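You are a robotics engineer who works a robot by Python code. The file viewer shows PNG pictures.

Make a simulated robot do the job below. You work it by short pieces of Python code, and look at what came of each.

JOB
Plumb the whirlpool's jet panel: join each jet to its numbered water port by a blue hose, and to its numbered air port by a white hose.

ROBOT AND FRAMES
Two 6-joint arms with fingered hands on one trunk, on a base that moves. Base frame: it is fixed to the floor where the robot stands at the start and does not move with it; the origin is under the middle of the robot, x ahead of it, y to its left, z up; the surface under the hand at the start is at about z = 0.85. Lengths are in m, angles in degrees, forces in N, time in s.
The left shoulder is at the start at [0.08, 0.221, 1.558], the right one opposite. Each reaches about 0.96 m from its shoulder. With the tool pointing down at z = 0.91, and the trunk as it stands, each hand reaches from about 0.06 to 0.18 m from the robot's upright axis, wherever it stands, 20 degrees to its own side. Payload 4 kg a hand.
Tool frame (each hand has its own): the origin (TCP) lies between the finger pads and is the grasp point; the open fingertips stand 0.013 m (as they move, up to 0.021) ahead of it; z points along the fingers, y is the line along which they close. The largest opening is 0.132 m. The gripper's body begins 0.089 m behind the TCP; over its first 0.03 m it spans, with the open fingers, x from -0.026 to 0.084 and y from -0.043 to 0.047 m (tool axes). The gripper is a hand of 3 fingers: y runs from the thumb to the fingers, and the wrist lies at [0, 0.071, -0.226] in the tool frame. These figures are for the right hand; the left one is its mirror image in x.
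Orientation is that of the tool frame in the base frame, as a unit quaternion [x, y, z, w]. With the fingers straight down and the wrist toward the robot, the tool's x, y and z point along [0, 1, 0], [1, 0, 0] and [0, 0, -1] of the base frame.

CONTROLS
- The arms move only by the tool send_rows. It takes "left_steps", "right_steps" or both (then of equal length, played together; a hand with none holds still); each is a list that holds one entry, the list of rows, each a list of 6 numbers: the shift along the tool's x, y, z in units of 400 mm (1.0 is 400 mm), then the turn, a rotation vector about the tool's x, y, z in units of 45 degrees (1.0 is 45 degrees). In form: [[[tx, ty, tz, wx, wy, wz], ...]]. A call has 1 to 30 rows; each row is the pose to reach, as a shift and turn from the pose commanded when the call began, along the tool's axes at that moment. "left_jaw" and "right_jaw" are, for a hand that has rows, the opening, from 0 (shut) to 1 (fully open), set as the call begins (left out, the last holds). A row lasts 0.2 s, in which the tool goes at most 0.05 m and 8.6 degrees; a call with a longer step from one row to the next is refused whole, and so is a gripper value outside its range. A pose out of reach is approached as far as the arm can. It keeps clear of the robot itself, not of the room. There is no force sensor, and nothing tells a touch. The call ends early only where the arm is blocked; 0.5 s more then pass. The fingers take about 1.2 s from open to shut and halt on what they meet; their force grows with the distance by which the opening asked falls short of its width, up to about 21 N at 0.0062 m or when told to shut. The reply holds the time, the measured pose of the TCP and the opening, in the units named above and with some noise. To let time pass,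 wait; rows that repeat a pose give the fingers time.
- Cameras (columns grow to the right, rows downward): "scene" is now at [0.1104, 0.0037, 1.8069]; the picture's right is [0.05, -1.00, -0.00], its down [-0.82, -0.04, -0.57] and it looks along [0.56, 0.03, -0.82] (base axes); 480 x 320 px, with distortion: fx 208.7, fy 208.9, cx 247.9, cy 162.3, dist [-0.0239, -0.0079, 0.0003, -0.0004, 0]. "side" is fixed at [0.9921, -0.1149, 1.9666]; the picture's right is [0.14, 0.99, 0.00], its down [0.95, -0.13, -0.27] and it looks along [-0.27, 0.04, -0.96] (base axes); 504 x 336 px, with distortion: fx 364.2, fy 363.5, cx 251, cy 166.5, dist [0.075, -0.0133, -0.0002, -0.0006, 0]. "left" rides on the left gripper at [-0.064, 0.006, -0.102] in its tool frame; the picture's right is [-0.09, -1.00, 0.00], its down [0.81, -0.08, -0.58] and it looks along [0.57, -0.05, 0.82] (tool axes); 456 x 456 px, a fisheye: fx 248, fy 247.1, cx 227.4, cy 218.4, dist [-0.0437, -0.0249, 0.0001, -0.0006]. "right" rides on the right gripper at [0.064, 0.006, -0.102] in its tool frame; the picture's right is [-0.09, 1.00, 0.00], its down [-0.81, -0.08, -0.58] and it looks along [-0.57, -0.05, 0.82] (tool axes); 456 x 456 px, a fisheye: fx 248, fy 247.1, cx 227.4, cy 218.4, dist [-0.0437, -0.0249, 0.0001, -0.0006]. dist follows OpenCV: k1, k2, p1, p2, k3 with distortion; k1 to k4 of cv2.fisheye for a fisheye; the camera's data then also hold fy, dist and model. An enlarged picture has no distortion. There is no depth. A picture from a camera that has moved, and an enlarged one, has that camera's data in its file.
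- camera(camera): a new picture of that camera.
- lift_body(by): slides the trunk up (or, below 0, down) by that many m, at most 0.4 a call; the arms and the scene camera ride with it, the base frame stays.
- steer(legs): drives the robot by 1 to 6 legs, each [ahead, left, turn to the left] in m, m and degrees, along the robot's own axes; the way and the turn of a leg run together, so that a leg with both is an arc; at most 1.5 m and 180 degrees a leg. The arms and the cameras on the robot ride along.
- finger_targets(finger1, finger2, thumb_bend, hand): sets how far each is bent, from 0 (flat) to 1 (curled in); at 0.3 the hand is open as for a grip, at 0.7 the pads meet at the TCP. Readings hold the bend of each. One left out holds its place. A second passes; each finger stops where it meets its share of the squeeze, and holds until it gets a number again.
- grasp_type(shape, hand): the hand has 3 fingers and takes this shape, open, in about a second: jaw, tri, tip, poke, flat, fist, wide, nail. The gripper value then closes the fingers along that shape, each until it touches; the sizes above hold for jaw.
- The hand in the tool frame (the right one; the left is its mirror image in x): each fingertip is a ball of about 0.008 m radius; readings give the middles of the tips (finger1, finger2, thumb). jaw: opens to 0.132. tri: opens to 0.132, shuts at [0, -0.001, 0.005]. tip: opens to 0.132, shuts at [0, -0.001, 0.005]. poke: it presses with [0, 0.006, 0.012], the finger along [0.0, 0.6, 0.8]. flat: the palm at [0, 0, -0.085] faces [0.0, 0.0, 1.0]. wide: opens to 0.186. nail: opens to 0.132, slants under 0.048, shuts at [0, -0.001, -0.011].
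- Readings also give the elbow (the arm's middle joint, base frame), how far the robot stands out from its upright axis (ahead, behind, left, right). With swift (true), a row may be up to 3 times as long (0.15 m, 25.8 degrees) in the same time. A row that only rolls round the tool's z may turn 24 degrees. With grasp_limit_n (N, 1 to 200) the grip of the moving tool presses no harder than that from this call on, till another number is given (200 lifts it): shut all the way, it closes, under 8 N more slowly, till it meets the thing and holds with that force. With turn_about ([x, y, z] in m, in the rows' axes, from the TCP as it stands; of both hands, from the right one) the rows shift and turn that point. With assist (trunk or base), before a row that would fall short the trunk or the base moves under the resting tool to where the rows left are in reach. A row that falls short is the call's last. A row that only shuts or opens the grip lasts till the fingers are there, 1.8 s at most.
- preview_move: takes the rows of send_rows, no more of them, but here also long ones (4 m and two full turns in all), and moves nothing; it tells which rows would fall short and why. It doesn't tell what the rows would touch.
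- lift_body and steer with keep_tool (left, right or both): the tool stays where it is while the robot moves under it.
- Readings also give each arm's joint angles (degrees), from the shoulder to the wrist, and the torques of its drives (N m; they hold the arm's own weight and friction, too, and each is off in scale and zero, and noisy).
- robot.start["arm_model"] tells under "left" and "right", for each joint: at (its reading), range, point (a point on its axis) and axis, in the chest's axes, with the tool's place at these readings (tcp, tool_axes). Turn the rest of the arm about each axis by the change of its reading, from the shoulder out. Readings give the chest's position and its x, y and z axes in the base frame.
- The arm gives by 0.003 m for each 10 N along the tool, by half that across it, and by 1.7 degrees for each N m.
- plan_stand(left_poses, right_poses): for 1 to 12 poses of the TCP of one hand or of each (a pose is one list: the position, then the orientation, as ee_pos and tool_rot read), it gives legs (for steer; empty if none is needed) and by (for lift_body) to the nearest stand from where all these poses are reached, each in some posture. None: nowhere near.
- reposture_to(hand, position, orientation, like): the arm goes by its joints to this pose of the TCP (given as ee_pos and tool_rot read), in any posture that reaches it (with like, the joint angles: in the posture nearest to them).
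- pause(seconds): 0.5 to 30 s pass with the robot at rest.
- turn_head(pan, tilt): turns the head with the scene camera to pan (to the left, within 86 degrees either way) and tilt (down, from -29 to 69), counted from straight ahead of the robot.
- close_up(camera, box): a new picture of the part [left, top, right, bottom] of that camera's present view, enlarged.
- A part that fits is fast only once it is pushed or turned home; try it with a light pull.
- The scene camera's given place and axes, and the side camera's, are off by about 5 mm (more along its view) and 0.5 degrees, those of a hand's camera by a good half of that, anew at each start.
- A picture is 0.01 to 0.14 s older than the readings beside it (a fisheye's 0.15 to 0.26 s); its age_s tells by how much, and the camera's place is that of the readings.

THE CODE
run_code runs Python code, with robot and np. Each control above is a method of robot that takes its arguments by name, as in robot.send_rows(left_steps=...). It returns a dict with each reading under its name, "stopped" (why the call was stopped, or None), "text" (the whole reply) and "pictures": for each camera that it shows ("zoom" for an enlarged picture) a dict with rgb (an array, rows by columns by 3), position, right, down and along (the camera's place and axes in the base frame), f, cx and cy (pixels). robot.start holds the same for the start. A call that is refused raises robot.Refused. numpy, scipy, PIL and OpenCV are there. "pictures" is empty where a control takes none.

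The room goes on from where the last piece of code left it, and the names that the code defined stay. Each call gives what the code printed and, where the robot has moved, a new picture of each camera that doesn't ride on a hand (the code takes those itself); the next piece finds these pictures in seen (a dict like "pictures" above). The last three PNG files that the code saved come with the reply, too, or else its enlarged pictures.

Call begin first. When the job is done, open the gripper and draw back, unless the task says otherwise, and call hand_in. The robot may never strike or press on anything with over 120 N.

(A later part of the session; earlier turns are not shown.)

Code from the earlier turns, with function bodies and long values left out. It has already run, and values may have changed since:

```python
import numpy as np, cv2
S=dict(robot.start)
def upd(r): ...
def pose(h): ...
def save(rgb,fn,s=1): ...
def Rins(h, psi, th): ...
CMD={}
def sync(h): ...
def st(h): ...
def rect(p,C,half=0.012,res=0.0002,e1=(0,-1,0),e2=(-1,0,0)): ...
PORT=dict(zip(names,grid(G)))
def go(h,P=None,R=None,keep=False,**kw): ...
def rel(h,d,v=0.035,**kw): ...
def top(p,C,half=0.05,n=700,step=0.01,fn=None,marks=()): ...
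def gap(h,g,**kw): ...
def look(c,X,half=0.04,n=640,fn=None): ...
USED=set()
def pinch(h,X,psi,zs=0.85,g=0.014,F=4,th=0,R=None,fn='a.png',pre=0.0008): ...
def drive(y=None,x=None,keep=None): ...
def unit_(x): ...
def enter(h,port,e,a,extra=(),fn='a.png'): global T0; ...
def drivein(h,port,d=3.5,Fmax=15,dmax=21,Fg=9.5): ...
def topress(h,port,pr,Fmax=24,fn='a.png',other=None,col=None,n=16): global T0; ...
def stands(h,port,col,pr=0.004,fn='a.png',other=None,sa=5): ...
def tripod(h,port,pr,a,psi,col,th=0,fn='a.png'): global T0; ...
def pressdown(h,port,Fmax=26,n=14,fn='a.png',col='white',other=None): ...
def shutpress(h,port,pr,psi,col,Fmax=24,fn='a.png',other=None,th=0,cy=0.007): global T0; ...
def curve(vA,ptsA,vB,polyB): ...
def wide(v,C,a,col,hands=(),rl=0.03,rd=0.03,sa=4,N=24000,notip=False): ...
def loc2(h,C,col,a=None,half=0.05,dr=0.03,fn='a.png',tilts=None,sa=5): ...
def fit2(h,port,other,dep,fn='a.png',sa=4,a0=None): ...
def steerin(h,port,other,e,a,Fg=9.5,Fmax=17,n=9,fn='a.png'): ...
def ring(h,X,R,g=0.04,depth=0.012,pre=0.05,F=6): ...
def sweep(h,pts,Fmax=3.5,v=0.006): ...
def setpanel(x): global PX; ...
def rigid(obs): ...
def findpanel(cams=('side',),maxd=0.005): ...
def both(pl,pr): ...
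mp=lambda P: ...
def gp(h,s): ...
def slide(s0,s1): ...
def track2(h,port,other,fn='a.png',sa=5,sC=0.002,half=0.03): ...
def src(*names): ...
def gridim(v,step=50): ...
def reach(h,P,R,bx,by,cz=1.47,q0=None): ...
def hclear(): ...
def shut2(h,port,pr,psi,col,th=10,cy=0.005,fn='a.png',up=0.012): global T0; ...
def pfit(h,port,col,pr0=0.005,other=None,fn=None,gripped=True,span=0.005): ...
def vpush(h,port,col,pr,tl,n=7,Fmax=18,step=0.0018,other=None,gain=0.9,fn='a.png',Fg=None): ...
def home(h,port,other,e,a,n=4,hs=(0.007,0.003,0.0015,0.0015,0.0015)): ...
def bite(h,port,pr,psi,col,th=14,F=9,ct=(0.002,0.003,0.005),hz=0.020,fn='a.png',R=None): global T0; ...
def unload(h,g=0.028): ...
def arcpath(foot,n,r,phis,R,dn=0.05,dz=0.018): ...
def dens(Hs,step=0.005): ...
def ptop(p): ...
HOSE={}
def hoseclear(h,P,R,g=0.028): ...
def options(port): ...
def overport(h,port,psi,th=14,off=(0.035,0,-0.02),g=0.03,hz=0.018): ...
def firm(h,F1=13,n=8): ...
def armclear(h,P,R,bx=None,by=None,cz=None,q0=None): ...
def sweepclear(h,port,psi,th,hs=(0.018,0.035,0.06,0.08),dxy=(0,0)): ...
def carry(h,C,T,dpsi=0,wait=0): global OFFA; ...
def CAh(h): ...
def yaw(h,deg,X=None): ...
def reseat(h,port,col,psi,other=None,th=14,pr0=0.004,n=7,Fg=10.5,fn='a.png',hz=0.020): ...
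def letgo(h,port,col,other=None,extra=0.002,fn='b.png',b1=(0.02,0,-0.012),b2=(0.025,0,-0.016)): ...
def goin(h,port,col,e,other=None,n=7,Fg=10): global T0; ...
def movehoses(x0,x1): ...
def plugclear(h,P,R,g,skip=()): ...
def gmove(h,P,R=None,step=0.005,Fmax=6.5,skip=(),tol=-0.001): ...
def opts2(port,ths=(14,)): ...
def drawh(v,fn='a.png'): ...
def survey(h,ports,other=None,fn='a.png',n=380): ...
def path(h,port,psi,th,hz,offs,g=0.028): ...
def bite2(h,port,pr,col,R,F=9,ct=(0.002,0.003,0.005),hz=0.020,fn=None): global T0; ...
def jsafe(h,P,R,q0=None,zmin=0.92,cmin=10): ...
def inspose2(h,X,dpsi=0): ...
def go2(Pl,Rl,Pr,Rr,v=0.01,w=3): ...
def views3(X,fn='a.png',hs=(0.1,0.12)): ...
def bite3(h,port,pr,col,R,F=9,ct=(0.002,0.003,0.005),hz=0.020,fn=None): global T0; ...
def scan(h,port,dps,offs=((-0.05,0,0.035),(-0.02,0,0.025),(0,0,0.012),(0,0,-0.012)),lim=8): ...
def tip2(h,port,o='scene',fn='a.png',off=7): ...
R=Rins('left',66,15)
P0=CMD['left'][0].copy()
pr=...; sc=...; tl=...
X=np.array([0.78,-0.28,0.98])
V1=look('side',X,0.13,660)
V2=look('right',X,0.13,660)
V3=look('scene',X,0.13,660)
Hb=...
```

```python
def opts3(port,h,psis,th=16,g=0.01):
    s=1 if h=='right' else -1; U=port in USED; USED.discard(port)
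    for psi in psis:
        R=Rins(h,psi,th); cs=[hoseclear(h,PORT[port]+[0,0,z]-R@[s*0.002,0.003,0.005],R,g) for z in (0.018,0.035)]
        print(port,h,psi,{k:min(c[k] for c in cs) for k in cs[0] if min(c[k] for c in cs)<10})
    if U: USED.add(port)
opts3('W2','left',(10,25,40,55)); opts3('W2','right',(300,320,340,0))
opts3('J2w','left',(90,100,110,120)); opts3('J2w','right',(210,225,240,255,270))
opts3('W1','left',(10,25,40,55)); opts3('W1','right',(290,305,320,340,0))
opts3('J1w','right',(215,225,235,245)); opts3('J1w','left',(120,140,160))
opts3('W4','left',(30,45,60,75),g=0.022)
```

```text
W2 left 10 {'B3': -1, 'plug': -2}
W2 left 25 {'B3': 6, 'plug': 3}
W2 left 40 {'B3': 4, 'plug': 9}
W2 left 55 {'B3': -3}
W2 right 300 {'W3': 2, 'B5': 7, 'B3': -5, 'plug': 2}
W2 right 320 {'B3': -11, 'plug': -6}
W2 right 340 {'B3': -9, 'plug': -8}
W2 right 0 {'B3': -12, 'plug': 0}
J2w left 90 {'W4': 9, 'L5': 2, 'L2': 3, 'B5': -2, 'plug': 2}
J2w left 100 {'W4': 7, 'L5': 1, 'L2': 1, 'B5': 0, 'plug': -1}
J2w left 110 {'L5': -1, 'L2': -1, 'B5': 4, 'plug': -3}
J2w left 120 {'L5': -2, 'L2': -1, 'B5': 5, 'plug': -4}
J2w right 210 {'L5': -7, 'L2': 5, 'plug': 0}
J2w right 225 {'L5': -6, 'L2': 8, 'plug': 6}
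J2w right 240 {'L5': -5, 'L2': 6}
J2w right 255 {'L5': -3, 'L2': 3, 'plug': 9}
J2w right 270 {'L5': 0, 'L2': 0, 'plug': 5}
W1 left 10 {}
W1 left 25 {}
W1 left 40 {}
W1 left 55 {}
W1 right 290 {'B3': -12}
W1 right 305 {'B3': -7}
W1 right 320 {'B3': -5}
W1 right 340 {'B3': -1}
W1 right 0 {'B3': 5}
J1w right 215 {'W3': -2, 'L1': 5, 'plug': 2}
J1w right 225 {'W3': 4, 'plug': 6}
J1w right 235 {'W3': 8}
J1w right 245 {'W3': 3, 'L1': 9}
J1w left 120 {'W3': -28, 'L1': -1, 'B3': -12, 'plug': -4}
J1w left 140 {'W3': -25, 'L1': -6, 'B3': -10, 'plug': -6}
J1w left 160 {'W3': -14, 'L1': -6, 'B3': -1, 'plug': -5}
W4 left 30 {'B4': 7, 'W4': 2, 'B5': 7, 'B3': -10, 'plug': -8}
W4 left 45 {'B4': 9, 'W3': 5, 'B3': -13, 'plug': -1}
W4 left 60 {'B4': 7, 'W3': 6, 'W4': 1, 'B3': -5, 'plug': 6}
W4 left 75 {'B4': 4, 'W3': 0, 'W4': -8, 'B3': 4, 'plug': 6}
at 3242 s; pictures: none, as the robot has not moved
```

```python
gap('left',0.03,grasp_limit_n=10); gap('right',0.034,grasp_limit_n=10)
go('right',[0.58,-0.45,1.06],Rins('right',220,28),v=0.04); go('right',[0.66,-0.70,1.06],Rins('right',215,25),v=0.04)
go('left',[0.83,-0.02,1.04],Rins('left',50,15),v=0.04)
jsafe('left',[0.78,0.0,1.04],Rins('left',135,12),q0=[15,15,0,100,-10,-80,-160])
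for cz in (1.43,1.40,1.37): print(cz,reach('left',[0.965,0.003,0.8635],Rins('left',137,0),0.188,-0.26,cz,q0=[0,40,0,40,-30,-60,-120]))
go('left',[0.78,-0.08,1.12],Rins('left',135,18),v=0.04); go('right',[0.66,-0.82,1.08],Rins('right',215,25),v=0.04)
drive(-0.26,0.188); st('left'); st('right')
```

```text
jgo [  16.   18.    0.  102.  -10.  -79. -149.] n 50 low 1.004 box [ 0.78   -0.0519  1.0309] [0.9476 0.0583 1.1133]
jsafe {'B4': 348, 'W3': 171, 'W4': 333, 'L5': 341, 'L2': 282, 'L1': 243, 'B5': 292, 'B3': 169, 'plug': 183} 0.587
left P [ 0.781  -0.0027  1.0374] err [ 1.  -2.7 -2.6] rot [-0.3 -0.1  0.2] q [16.1, 17.0, 0.0, 103.1, -9.7, -79.7, -148.7] gap 0.0286
1.43 (array([  -2.,   58.,    0.,   10.,  -41.,  -46., -109.]), np.float64(0.0195), 8)
1.4 (array([  -2.,   57.,    0.,   15.,  -39.,  -50., -112.]), np.float64(0.0032), 13)
1.37 (array([  -2.,   52.,    0.,   30.,  -34.,  -58., -120.]), np.float64(0.0001), 28)
drive None [0.189, -0.2586, 0.6]
left P [0.7913 0.0379 1.1225] err [0. 0. 0.] rot [0. 0. 0.] q [8.8, 19.1, 0.0, 114.8, -10.7, -91.4, -142.5] gap 0.0286
right P [ 0.6731 -0.7001  1.0801] err [0. 0. 0.] rot [0. 0. 0.] q [38.3, 4.8, 0.0, 124.4, 6.6, -83.6, -151.5] gap 0.0348
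at 3267 s; pictures: scene, side
```

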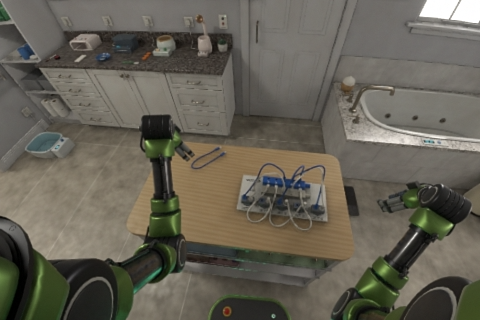

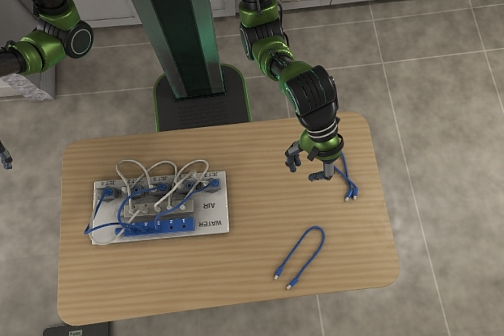

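```python
go('right',[0.76,-0.72,1.04],Rins('right',215,15),v=0.04)
jsafe('right',[0.82,-0.72,1.06],Rins('right',320,15),q0=[20,35,0,65,30,-80,130])
go('left',[0.86,0.03,1.0],Rins('left',137,10),v=0.04)
r=upd(robot.lift_body(by=-0.105,keep_tool='left')); sync('left'); sync('right'); print(r['stopped'],S['chest position']); st('right')
go('left',[0.958,0.008,0.925],Rins('left',137,0),v=0.03); st('left'); upd(robot.pause(seconds=0.5))
z=look('left',[0.98,-0.01,0.853],0.06,900); top(z,[0.98,-0.01,0.8535],0.045,900,fn='a.png')
```

```text
jgo [  32.   48.    0.   53.   43. -104.  114.] n 47 low 1.008 box [ 0.7689 -0.7854  1.0439] [ 0.9345 -0.6815  1.1051]
jsafe {'B4': 138, 'W3': 300, 'W4': 151, 'L5': 250, 'L2': 253, 'L1': 376, 'B5': 213, 'B3': 302, 'plug': 183} 0.629
right P [ 0.8204 -0.7207  1.0564] err [ 0.4 -0.7 -3.6] rot [-0.2  0.2  0.2] q [32.1, 47.1, 0.0, 55.2, 43.2, -104.9, 114.4] gap 0.0348
None [0.1897, -0.255, 1.3661]
right P [ 0.8196 -0.7208  0.9517] err [0. 0. 0.] rot [0. 0. 0.] q [32.2, 47.0, 0.0, 55.2, 43.4, -104.8, 114.5] gap 0.0348
left P [0.9575 0.0074 0.9242] err [-0.5 -0.6 -0.8] rot [0.1 0.2 0.3] q [-1.6, 46.6, 0.0, 52.6, -30.2, -72.4, -129.5] gap 0.0286
at 3286 s; pictures: scene, side, a.png
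```

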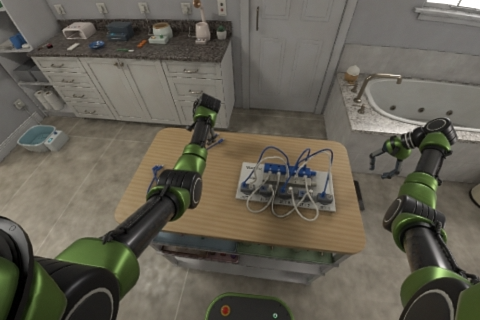

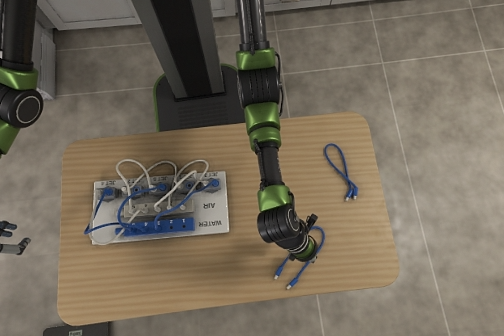

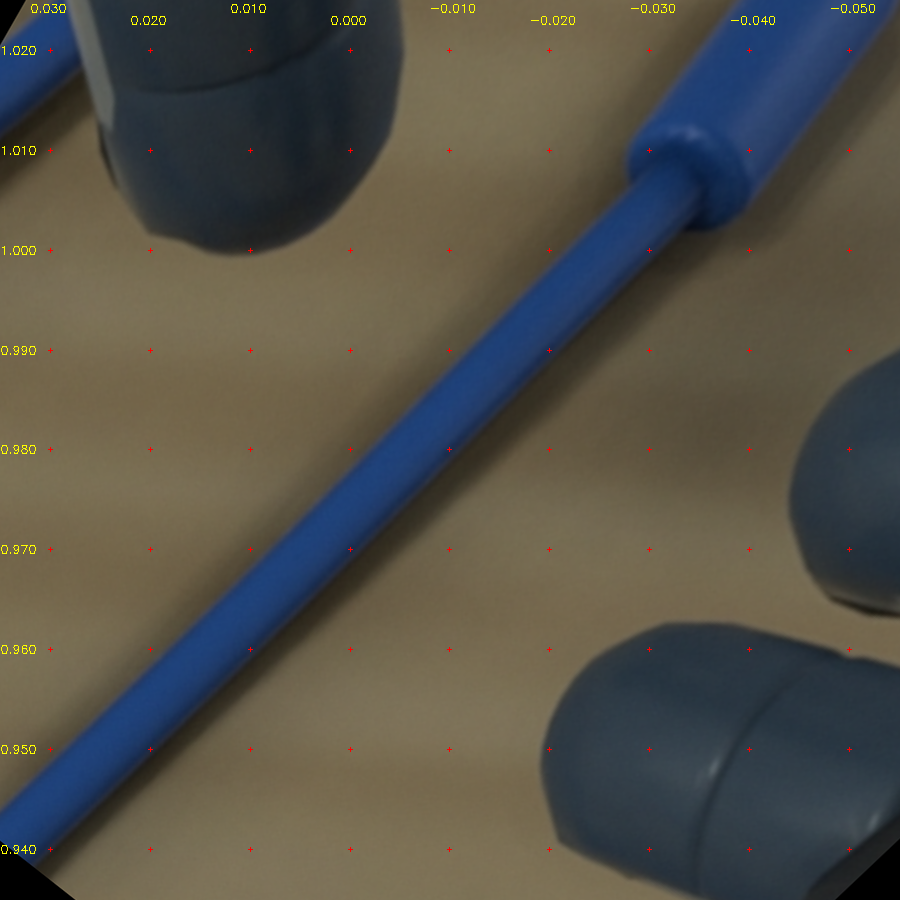

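```python
pinch('left',(0.9693,0.005),134,g=0.015,pre=0.0015); st('left')
```

```text
[0.9702 0.0034 0.8634] [[-0.0113, 0.0105, 0.0036], [0.0119, 0.0118, 0.0045], [0.0, -0.0122, 0.0013]]
[0.9689 0.0043 0.8658] [[-0.0118, 0.0086, 0.0069], [0.0116, 0.007, 0.0065], [-0.0003, -0.01, 0.0063]]
0.0002 [[-0.0128, 0.0072, 0.0075], [0.0122, 0.0067, 0.0065], [-0.0001, -0.0097, 0.004]]
left P [0.9694 0.0047 0.8814] err [1.01 0.19 0.5 ] rot [0.  0.  0.1] q [-1.6, 49.2, 0.0, 40.4, -30.9, -62.3, -127.1] gap 0.0002
at 3300 s; pictures: scene, side, a.png
```

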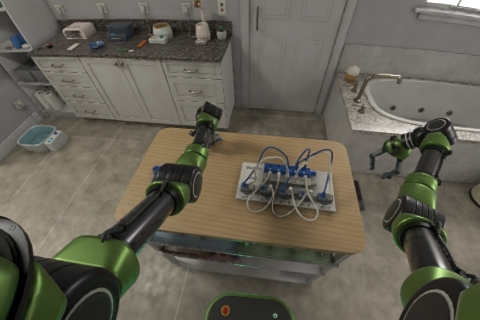

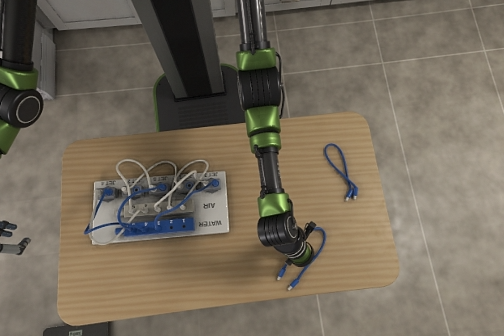

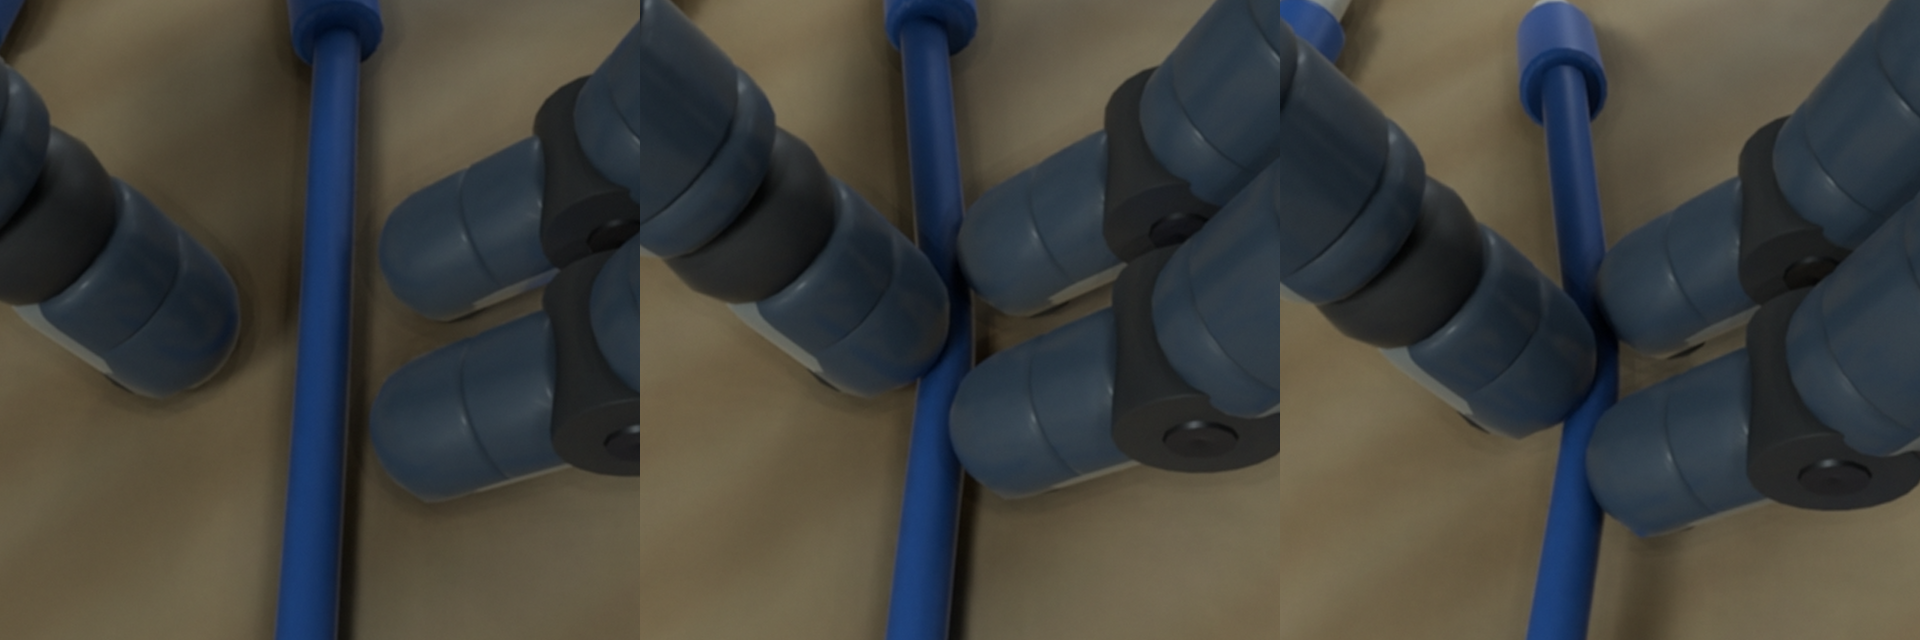

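```python
go('left',[0.92,-0.03,0.905],Rins('left',125,0),v=0.008,w=3)
go('left',[0.82,-0.128,0.905],Rins('left',108,0),v=0.008,w=3); print(S['left_fingertips'])
a=look('side',[0.83,-0.13,0.86],0.13,700)['rgb']
go('left',[0.82,-0.132,0.872],v=0.005); gap('left',0.024); upd(robot.pause(seconds=0.6)); rel('left',[0,0,0.02],v=0.006); rel('left',[0,0.004,0.033],v=0.015); gap('left',0.03); upd(robot.pause(seconds=0.5))
VL=look('left',[0.828,-0.155,0.86],0.06,700); VC=look('scene',[0.828,-0.155,0.86],0.06,700)
save(np.hstack([a,top(VL,[0.828,-0.155,0.859],0.045,700)[:700,:700]]),'a.png'); save(np.hstack([gridim(VL),gridim(VC)]),'b.png')
```

```text
[[-0.0128, 0.0072, 0.0075], [0.0122, 0.0067, 0.0065], [-0.0001, -0.0097, 0.004]]
at 3314 s; pictures: scene, side, a.png, b.png
```

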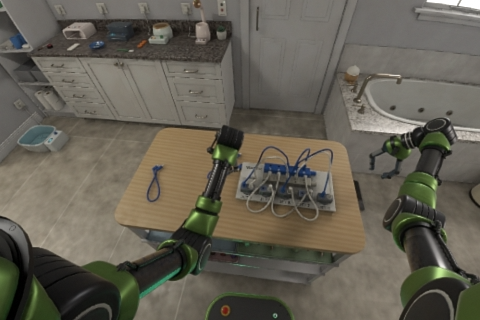

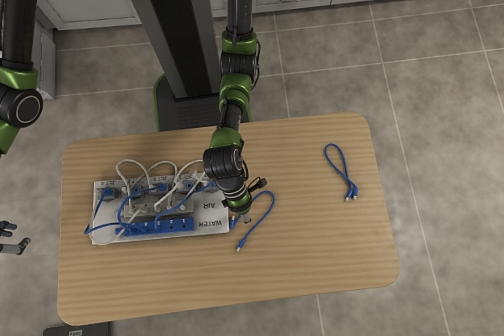

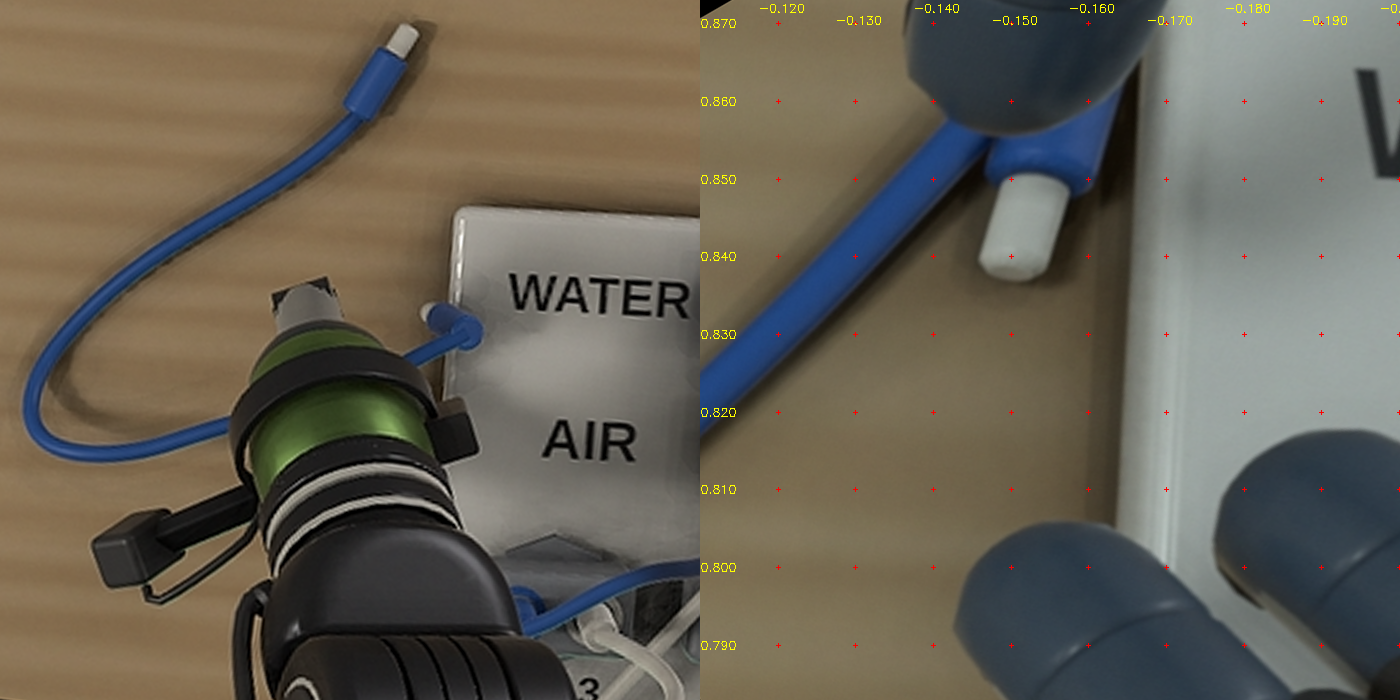

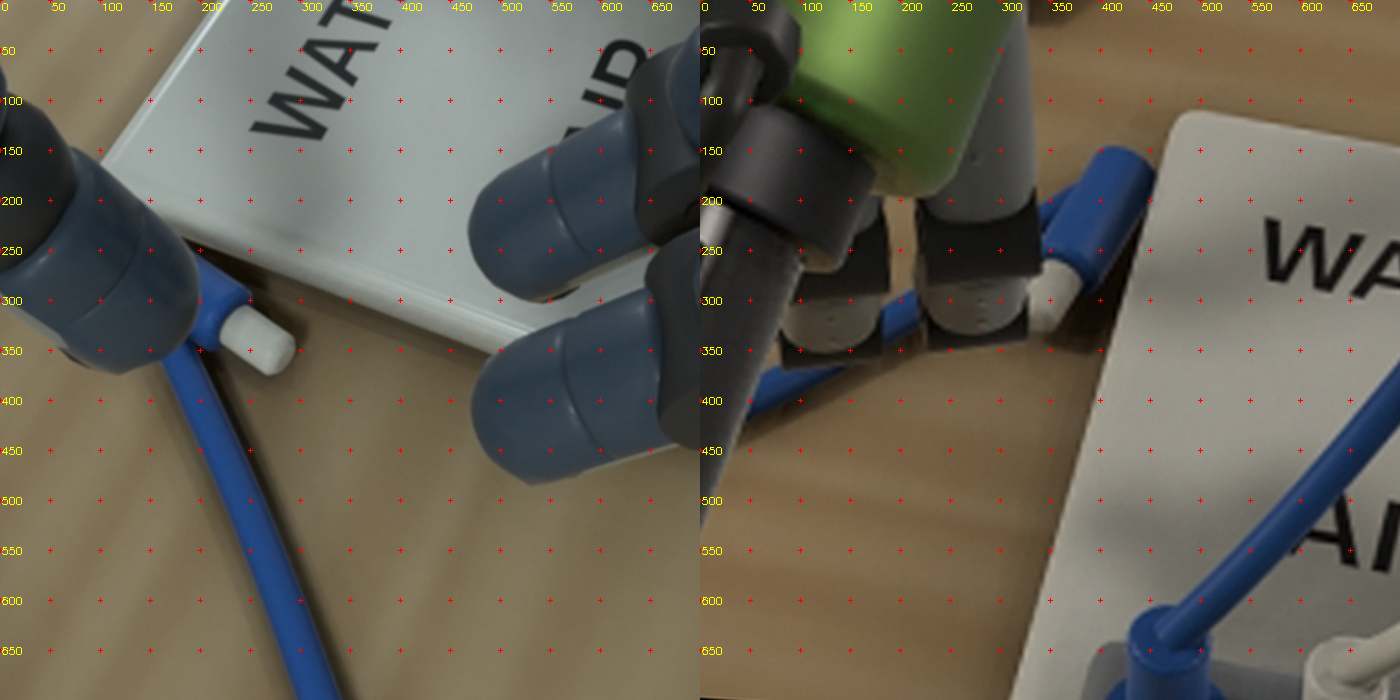

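```python
go('left',[0.80,0.05,1.0],Rins('left',125,15),v=0.04)
z=look('side',[0.86,-0.08,0.853],0.15,900); top(z,[0.86,-0.08,0.8535],0.14,900,step=0.02,fn='a.png'); look('scene',[0.86,-0.08,0.853],0.13,700,'b.png')
```

```text
at 3316 s; pictures: scene, side, a.png, b.png
```

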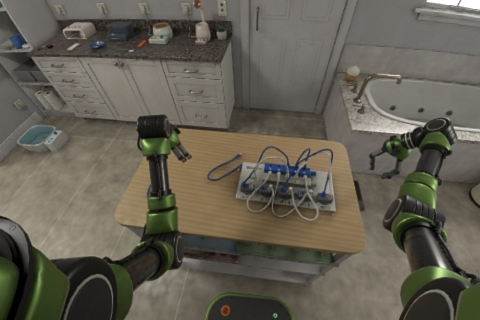

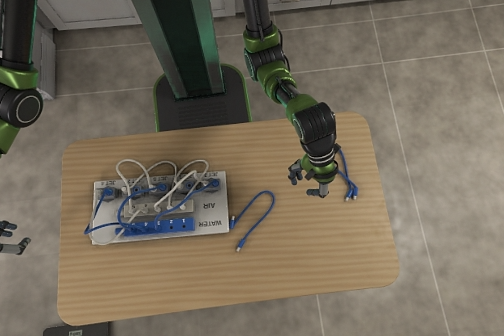

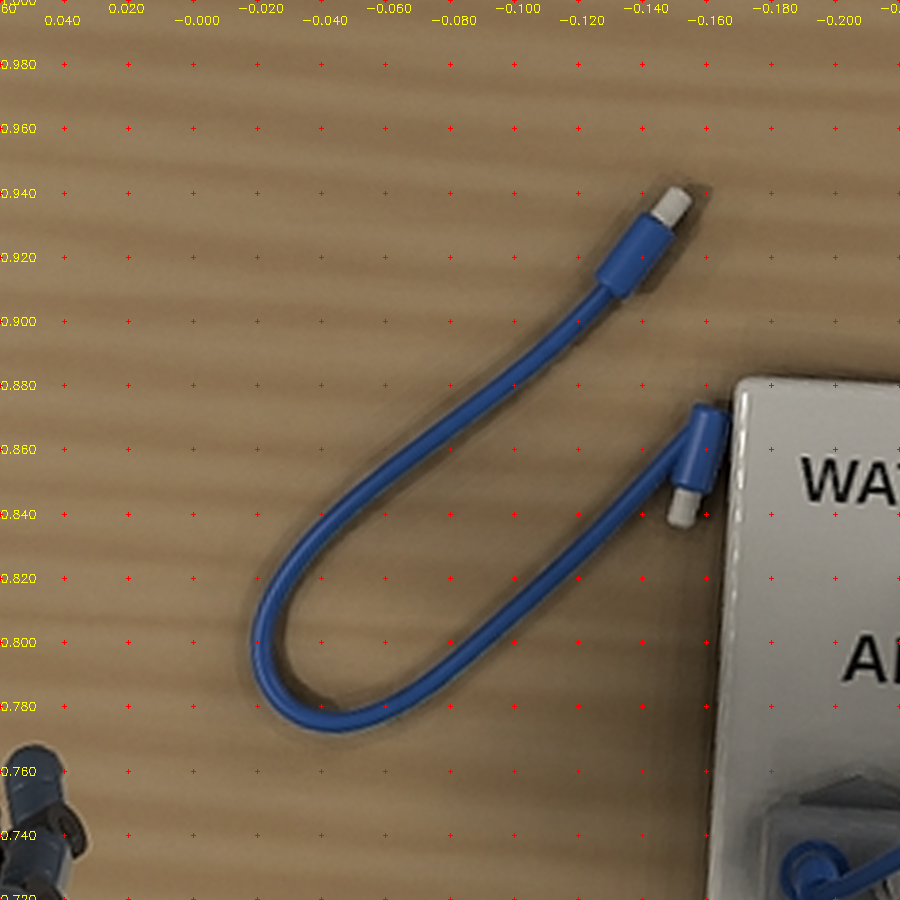

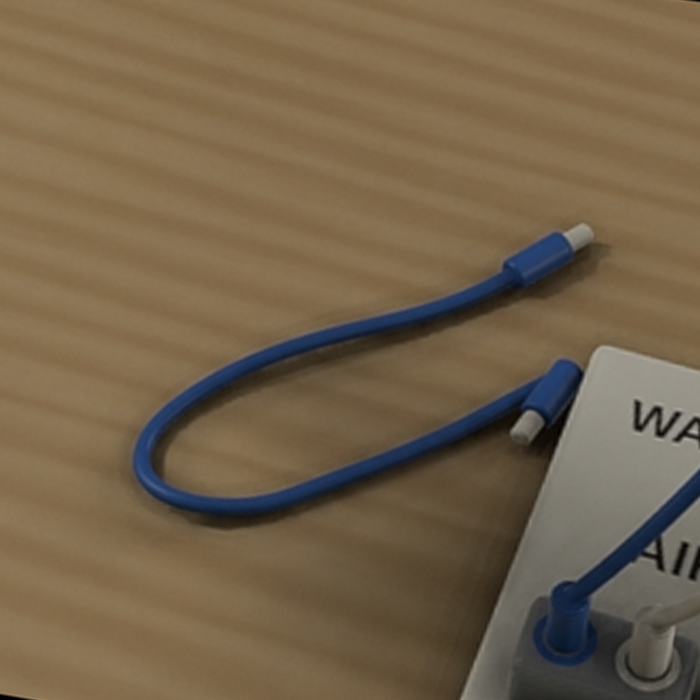

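```python
go('left',[0.866,-0.084,0.925],Rins('left',126,0),v=0.03); upd(robot.pause(seconds=0.5))
z=look('left',[0.885,-0.105,0.853],0.06,900); im=top(z,[0.885,-0.105,0.8535],0.045,900,fn='b.png')
def hoseline(z,C,zc=0.8535,half=0.02,n=400):
    im,X,ok=rect(z,np.array([C[0],C[1],zc]),half,2*half/(n-1)); im=im.astype(float); m=(im[...,2]>im[...,0]*2.0)&(im[...,2]>70)
    Q=X[m][:,:2]; Q=Q[np.linalg.norm(Q-C,axis=1)<half*0.9]; c=Q.mean(0); w,V=np.linalg.eigh(np.cov((Q-c).T)); d=V[:,1]
    return c+d*((np.array(C)-c)@d),np.degrees(np.arctan2(d[1],d[0]))%180,np.sqrt(w[0])*np.sqrt(12)
c,hd,wd=hoseline(z,np.array([0.876,-0.0915])); print(c,hd,wd)
assert abs(hd-126)<10 and 0.004<wd<0.009
pinch('left',c,hd,g=0.0145,pre=0.0008); st('left')
```

```text
[ 0.8772 -0.0906] 126.76667584119178 0.0056404831625262025
[ 0.8788 -0.0918  0.866 ] [[-0.0117, 0.0069, 0.0062], [0.0119, 0.0058, 0.0061], [-0.0002, -0.0108, 0.0046]]
[ 0.8778 -0.091   0.8659] [[-0.0122, 0.0075, 0.0066], [0.0119, 0.0058, 0.0061], [-0.0002, -0.0108, 0.0046]]
0.0 [[-0.0122, 0.0075, 0.0066], [0.0119, 0.0058, 0.0061], [-0.0002, -0.0108, 0.0046]]
left P [ 0.8776 -0.0915  0.8807] err [ 0.7445  1.2016 -2.8   ] rot [-0.1  0.2 -0.3] q [-10.7, 30.4, 0.0, 74.0, -28.6, -76.2, -133.6] gap 0.0
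at 3331 s; pictures: scene, side, b.png, a.png
```

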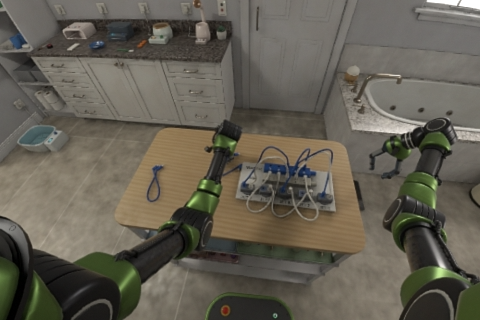

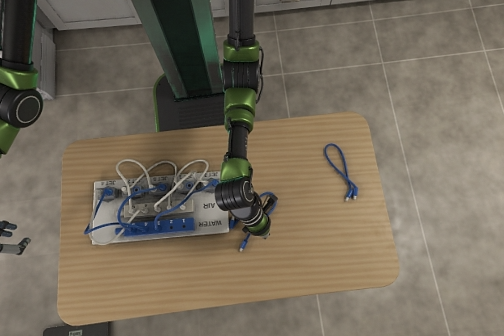

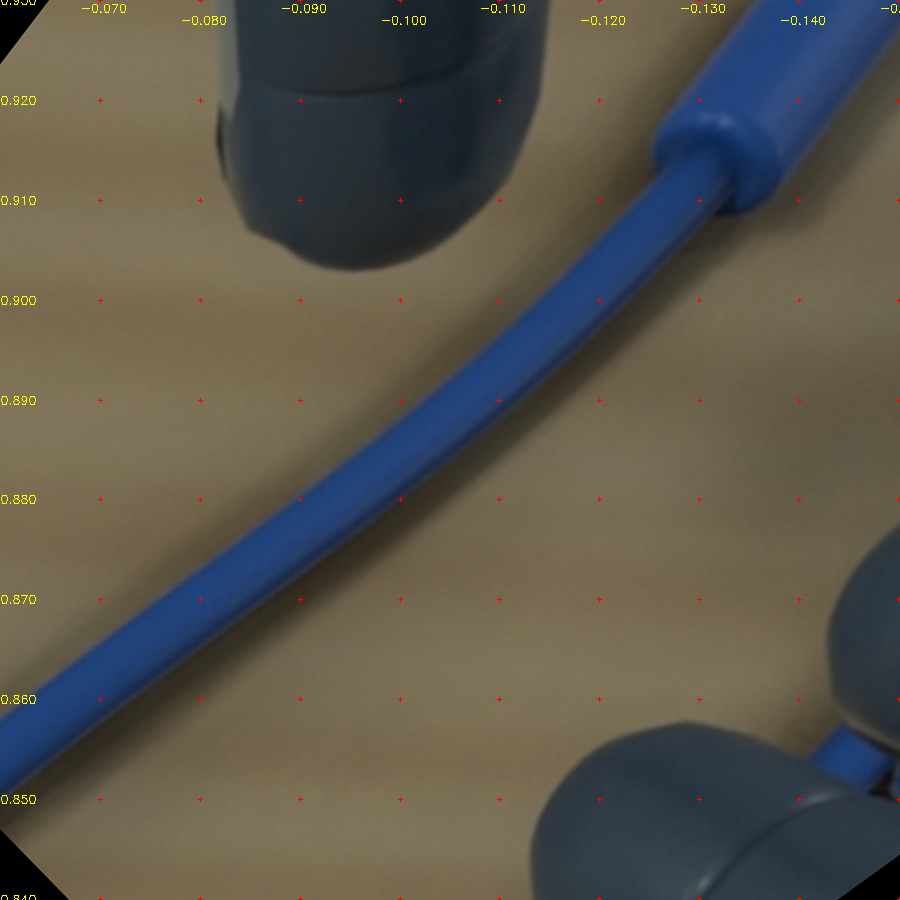

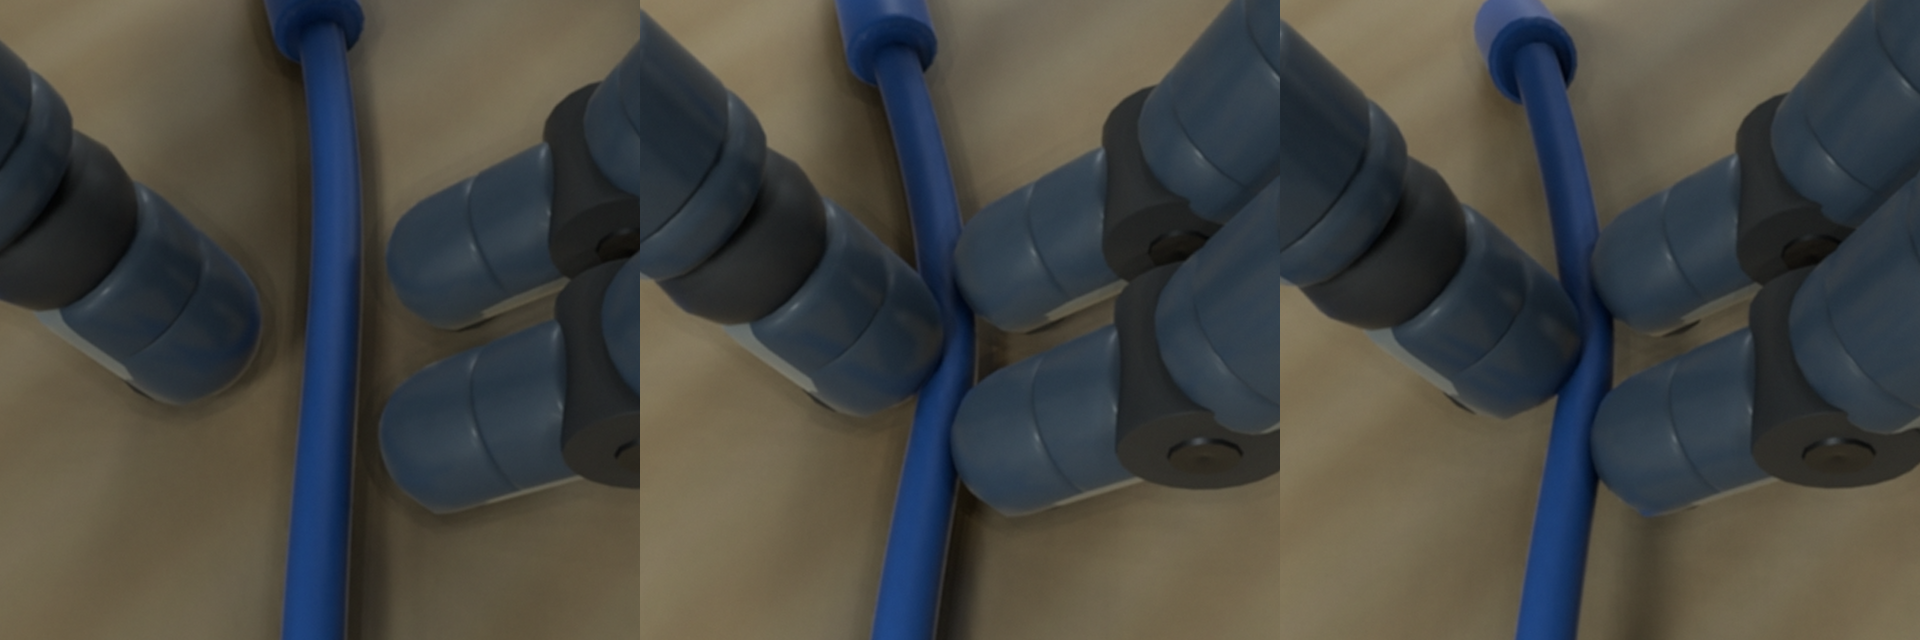

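```python
go('left',[0.875,-0.085,0.96],Rins('left',126,7),v=0.01,w=3); print(S['left_fingertips'])
r=upd(robot.lift_body(by=0.065)); sync('left'); sync('right'); print(S['chest position'],pose('left')[0])
go('left',[0.875,-0.10,1.08],Rins('left',124,20),v=0.01,w=3); print(S['left_fingertips'])
go('left',[0.875,-0.12,1.215],Rins('left',120,32),v=0.01,w=3); print(S['left_fingertips']); st('left'); st('right'); upd(robot.pause(seconds=1.5))
X=np.array([0.87,-0.12,1.07]); V1=look('side',X,0.18,660); V3=look('scene',X,0.18,660); V2=look('right',X,0.18,660); save(np.hstack([gridim(V1),gridim(V2),gridim(V3)]),'a.png')
```

```text
[[-0.0122, 0.0075, 0.0066], [0.0119, 0.0058, 0.0061], [-0.0002, -0.0108, 0.0046]]
[0.1899, -0.2568, 1.4284] [ 0.8775 -0.0851  1.0244]
[[-0.0122, 0.0075, 0.0066], [0.0119, 0.0058, 0.0061], [-0.0002, -0.0108, 0.0046]]
[[-0.0122, 0.0075, 0.0066], [0.0119, 0.0058, 0.0061], [-0.0002, -0.0108, 0.0046]]
left P [ 0.8744 -0.1185  1.2159] err [-0.6  1.5  0.9] rot [ 0.   0.1 -0.1] q [-2.4, 37.1, 0.0, 107.5, 0.5, -94.9, -136.2] gap 0.0
right P [ 0.8206 -0.7214  1.0159] err [ 1.9 -0.3  1.3] rot [-0.   0.  -0.1] q [32.2, 47.0, 0.0, 55.4, 43.5, -104.9, 114.6] gap 0.0348
at 3342 s; pictures: scene, side, a.png
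```

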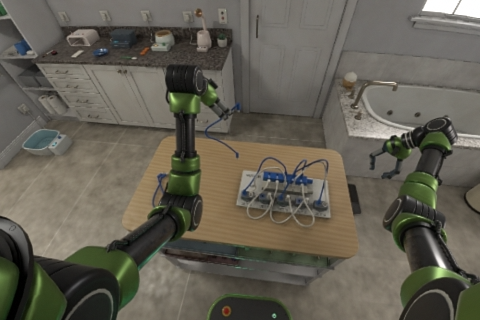

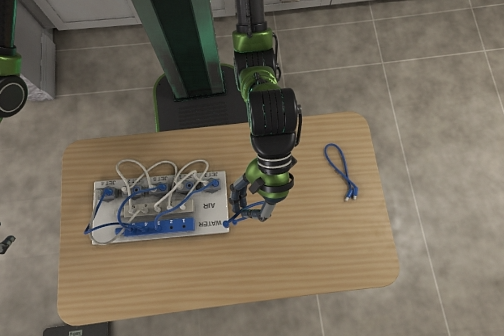

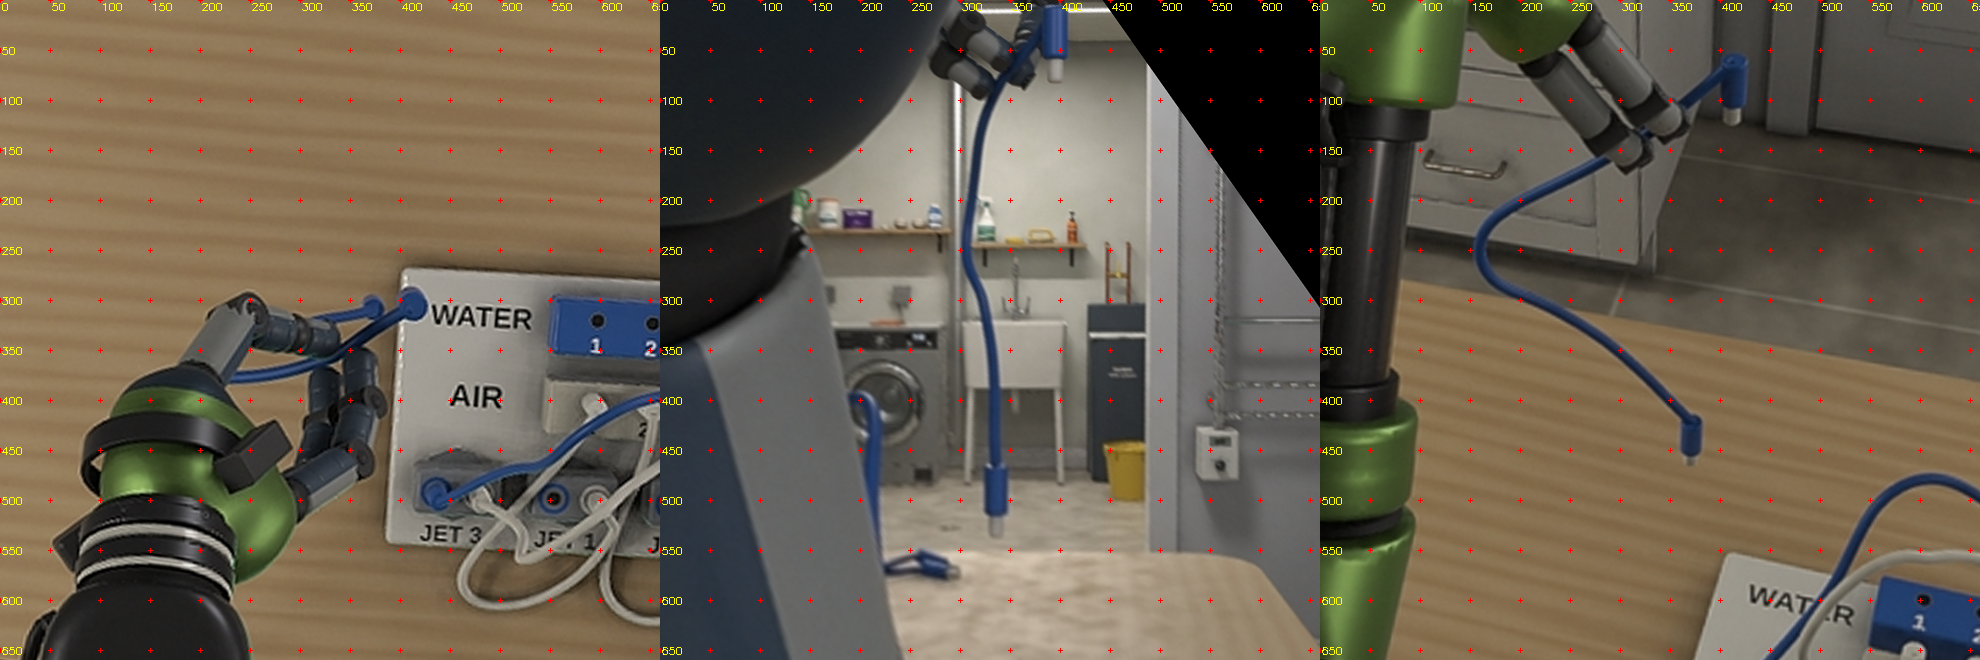

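```python
import time
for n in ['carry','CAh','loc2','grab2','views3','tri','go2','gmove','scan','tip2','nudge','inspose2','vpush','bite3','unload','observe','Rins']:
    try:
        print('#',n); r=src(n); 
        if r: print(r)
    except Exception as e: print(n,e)
```

```text
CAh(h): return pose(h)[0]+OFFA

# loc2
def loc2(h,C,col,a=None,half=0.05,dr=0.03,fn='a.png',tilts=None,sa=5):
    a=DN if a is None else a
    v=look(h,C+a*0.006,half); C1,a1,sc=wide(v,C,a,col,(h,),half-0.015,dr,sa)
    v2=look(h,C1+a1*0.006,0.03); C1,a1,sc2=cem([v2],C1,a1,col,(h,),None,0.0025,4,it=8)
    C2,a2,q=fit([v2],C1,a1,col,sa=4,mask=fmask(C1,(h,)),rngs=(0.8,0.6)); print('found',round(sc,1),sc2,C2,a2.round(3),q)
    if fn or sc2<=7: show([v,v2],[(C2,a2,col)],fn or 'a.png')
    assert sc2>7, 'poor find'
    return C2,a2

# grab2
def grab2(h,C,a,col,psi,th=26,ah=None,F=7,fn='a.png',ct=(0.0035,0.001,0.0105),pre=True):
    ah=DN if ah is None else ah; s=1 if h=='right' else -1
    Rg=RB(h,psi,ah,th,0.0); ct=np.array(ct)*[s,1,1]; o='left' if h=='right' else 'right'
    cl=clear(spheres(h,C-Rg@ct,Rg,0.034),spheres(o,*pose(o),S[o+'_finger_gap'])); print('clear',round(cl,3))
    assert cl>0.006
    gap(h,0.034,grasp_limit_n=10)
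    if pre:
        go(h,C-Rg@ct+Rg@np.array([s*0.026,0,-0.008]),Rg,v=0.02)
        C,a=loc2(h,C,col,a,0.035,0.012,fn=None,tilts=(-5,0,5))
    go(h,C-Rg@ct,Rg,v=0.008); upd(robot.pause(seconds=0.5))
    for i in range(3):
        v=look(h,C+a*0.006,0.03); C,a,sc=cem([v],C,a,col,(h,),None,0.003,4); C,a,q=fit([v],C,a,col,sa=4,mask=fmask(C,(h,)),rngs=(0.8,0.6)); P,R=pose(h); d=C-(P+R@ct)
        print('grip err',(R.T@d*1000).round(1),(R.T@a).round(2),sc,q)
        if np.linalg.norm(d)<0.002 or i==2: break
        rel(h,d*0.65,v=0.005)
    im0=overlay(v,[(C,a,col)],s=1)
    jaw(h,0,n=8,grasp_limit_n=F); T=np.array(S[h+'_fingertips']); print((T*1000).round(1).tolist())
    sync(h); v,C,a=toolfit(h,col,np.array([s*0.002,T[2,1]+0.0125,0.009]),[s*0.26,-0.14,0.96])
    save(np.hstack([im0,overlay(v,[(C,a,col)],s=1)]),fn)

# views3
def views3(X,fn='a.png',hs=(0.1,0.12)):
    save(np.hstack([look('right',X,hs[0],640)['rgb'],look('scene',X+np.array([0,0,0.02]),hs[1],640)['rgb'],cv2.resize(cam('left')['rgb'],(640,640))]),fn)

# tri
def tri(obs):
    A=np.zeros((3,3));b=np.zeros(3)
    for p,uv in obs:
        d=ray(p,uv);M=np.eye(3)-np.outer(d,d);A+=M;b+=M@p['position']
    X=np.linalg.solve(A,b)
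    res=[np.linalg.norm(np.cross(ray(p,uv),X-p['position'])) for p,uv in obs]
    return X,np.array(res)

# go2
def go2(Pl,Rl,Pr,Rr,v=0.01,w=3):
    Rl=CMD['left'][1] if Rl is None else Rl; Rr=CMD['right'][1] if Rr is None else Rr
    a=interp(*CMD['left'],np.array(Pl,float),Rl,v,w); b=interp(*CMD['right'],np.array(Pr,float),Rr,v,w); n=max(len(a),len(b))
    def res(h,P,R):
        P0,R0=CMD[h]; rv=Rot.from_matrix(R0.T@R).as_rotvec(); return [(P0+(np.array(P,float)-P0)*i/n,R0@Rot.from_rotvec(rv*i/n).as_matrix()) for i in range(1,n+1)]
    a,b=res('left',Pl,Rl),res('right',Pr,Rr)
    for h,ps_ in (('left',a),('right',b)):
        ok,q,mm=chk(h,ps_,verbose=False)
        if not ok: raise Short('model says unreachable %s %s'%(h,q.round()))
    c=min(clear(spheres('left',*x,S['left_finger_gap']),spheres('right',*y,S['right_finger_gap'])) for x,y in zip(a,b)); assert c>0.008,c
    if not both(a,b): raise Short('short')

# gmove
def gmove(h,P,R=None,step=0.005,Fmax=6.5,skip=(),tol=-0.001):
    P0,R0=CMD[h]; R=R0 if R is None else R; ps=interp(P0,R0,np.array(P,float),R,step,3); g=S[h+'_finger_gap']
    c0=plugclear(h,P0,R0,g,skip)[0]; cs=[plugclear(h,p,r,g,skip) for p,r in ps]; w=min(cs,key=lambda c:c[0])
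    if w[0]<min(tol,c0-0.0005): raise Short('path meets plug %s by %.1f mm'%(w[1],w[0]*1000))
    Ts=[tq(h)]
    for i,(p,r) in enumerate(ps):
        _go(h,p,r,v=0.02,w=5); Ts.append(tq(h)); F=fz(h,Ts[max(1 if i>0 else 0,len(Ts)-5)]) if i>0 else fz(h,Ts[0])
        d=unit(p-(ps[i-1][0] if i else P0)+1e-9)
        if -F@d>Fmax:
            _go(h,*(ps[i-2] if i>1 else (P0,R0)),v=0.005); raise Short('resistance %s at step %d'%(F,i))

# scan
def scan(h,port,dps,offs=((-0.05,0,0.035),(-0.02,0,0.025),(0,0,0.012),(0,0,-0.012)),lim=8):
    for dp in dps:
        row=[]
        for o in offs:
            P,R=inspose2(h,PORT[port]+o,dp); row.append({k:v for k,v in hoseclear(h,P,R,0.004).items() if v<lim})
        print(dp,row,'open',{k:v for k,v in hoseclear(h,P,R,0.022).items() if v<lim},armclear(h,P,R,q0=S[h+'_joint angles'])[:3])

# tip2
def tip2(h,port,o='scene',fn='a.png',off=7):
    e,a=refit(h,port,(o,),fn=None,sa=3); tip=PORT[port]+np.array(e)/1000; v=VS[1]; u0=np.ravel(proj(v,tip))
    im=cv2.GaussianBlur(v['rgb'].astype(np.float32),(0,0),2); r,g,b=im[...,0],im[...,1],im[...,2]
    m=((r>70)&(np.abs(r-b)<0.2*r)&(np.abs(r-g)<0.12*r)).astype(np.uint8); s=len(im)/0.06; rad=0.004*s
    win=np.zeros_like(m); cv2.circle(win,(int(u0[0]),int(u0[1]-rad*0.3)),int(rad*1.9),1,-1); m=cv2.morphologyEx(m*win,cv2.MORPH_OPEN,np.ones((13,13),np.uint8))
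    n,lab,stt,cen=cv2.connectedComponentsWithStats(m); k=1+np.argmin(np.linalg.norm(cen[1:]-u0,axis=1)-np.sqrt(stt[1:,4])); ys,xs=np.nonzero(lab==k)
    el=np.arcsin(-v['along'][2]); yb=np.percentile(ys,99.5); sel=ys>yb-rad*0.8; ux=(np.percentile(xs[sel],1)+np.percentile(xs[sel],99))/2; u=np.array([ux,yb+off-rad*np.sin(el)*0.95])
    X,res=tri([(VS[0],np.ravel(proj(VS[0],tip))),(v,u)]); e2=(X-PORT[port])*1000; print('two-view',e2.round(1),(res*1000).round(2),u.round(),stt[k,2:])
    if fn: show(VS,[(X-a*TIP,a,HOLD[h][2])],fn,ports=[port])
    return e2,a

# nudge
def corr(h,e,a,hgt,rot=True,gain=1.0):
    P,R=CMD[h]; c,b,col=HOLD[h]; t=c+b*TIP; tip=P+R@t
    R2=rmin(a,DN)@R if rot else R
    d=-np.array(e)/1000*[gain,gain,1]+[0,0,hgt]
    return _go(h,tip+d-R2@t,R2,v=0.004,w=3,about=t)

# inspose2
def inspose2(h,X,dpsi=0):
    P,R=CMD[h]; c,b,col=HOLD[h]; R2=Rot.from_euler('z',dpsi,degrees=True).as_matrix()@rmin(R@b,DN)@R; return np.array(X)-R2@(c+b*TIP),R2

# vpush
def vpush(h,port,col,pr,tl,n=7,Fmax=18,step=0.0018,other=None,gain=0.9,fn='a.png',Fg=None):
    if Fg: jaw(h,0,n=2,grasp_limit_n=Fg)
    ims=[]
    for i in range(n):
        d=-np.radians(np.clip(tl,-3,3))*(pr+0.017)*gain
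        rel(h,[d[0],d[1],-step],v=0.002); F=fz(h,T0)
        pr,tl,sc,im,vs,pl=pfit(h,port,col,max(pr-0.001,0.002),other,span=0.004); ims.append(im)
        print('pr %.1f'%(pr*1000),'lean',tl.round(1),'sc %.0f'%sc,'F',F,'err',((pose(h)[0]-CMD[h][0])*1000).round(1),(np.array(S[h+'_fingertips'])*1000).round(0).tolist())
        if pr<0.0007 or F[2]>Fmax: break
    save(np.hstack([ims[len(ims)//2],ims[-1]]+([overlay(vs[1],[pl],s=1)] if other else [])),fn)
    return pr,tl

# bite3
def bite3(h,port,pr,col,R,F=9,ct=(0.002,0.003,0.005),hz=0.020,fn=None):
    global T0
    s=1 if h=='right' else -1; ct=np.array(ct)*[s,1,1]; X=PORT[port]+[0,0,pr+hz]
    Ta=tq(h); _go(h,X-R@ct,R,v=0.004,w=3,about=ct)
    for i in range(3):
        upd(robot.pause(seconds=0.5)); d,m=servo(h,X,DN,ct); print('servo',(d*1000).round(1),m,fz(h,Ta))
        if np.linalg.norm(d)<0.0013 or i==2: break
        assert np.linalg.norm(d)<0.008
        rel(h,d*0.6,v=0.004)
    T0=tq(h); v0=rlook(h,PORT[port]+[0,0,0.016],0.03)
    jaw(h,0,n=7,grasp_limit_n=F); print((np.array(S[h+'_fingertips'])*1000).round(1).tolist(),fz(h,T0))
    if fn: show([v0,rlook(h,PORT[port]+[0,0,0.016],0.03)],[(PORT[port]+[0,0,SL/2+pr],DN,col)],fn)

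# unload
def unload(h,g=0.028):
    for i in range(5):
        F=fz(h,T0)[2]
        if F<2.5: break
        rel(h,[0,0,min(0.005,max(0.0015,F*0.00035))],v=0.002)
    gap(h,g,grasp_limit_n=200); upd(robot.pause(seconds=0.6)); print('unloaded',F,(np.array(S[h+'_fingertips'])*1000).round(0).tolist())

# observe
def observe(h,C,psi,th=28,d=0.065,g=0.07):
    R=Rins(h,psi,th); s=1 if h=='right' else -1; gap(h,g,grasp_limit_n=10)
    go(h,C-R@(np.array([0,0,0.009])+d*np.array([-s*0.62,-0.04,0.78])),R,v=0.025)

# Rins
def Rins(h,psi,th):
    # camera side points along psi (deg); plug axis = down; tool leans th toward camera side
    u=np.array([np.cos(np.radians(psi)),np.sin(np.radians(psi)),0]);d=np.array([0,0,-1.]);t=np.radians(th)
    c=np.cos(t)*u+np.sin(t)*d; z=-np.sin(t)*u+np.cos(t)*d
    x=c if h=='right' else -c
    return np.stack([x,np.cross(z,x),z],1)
at 3342 s; pictures: none, as the robot has not moved
```

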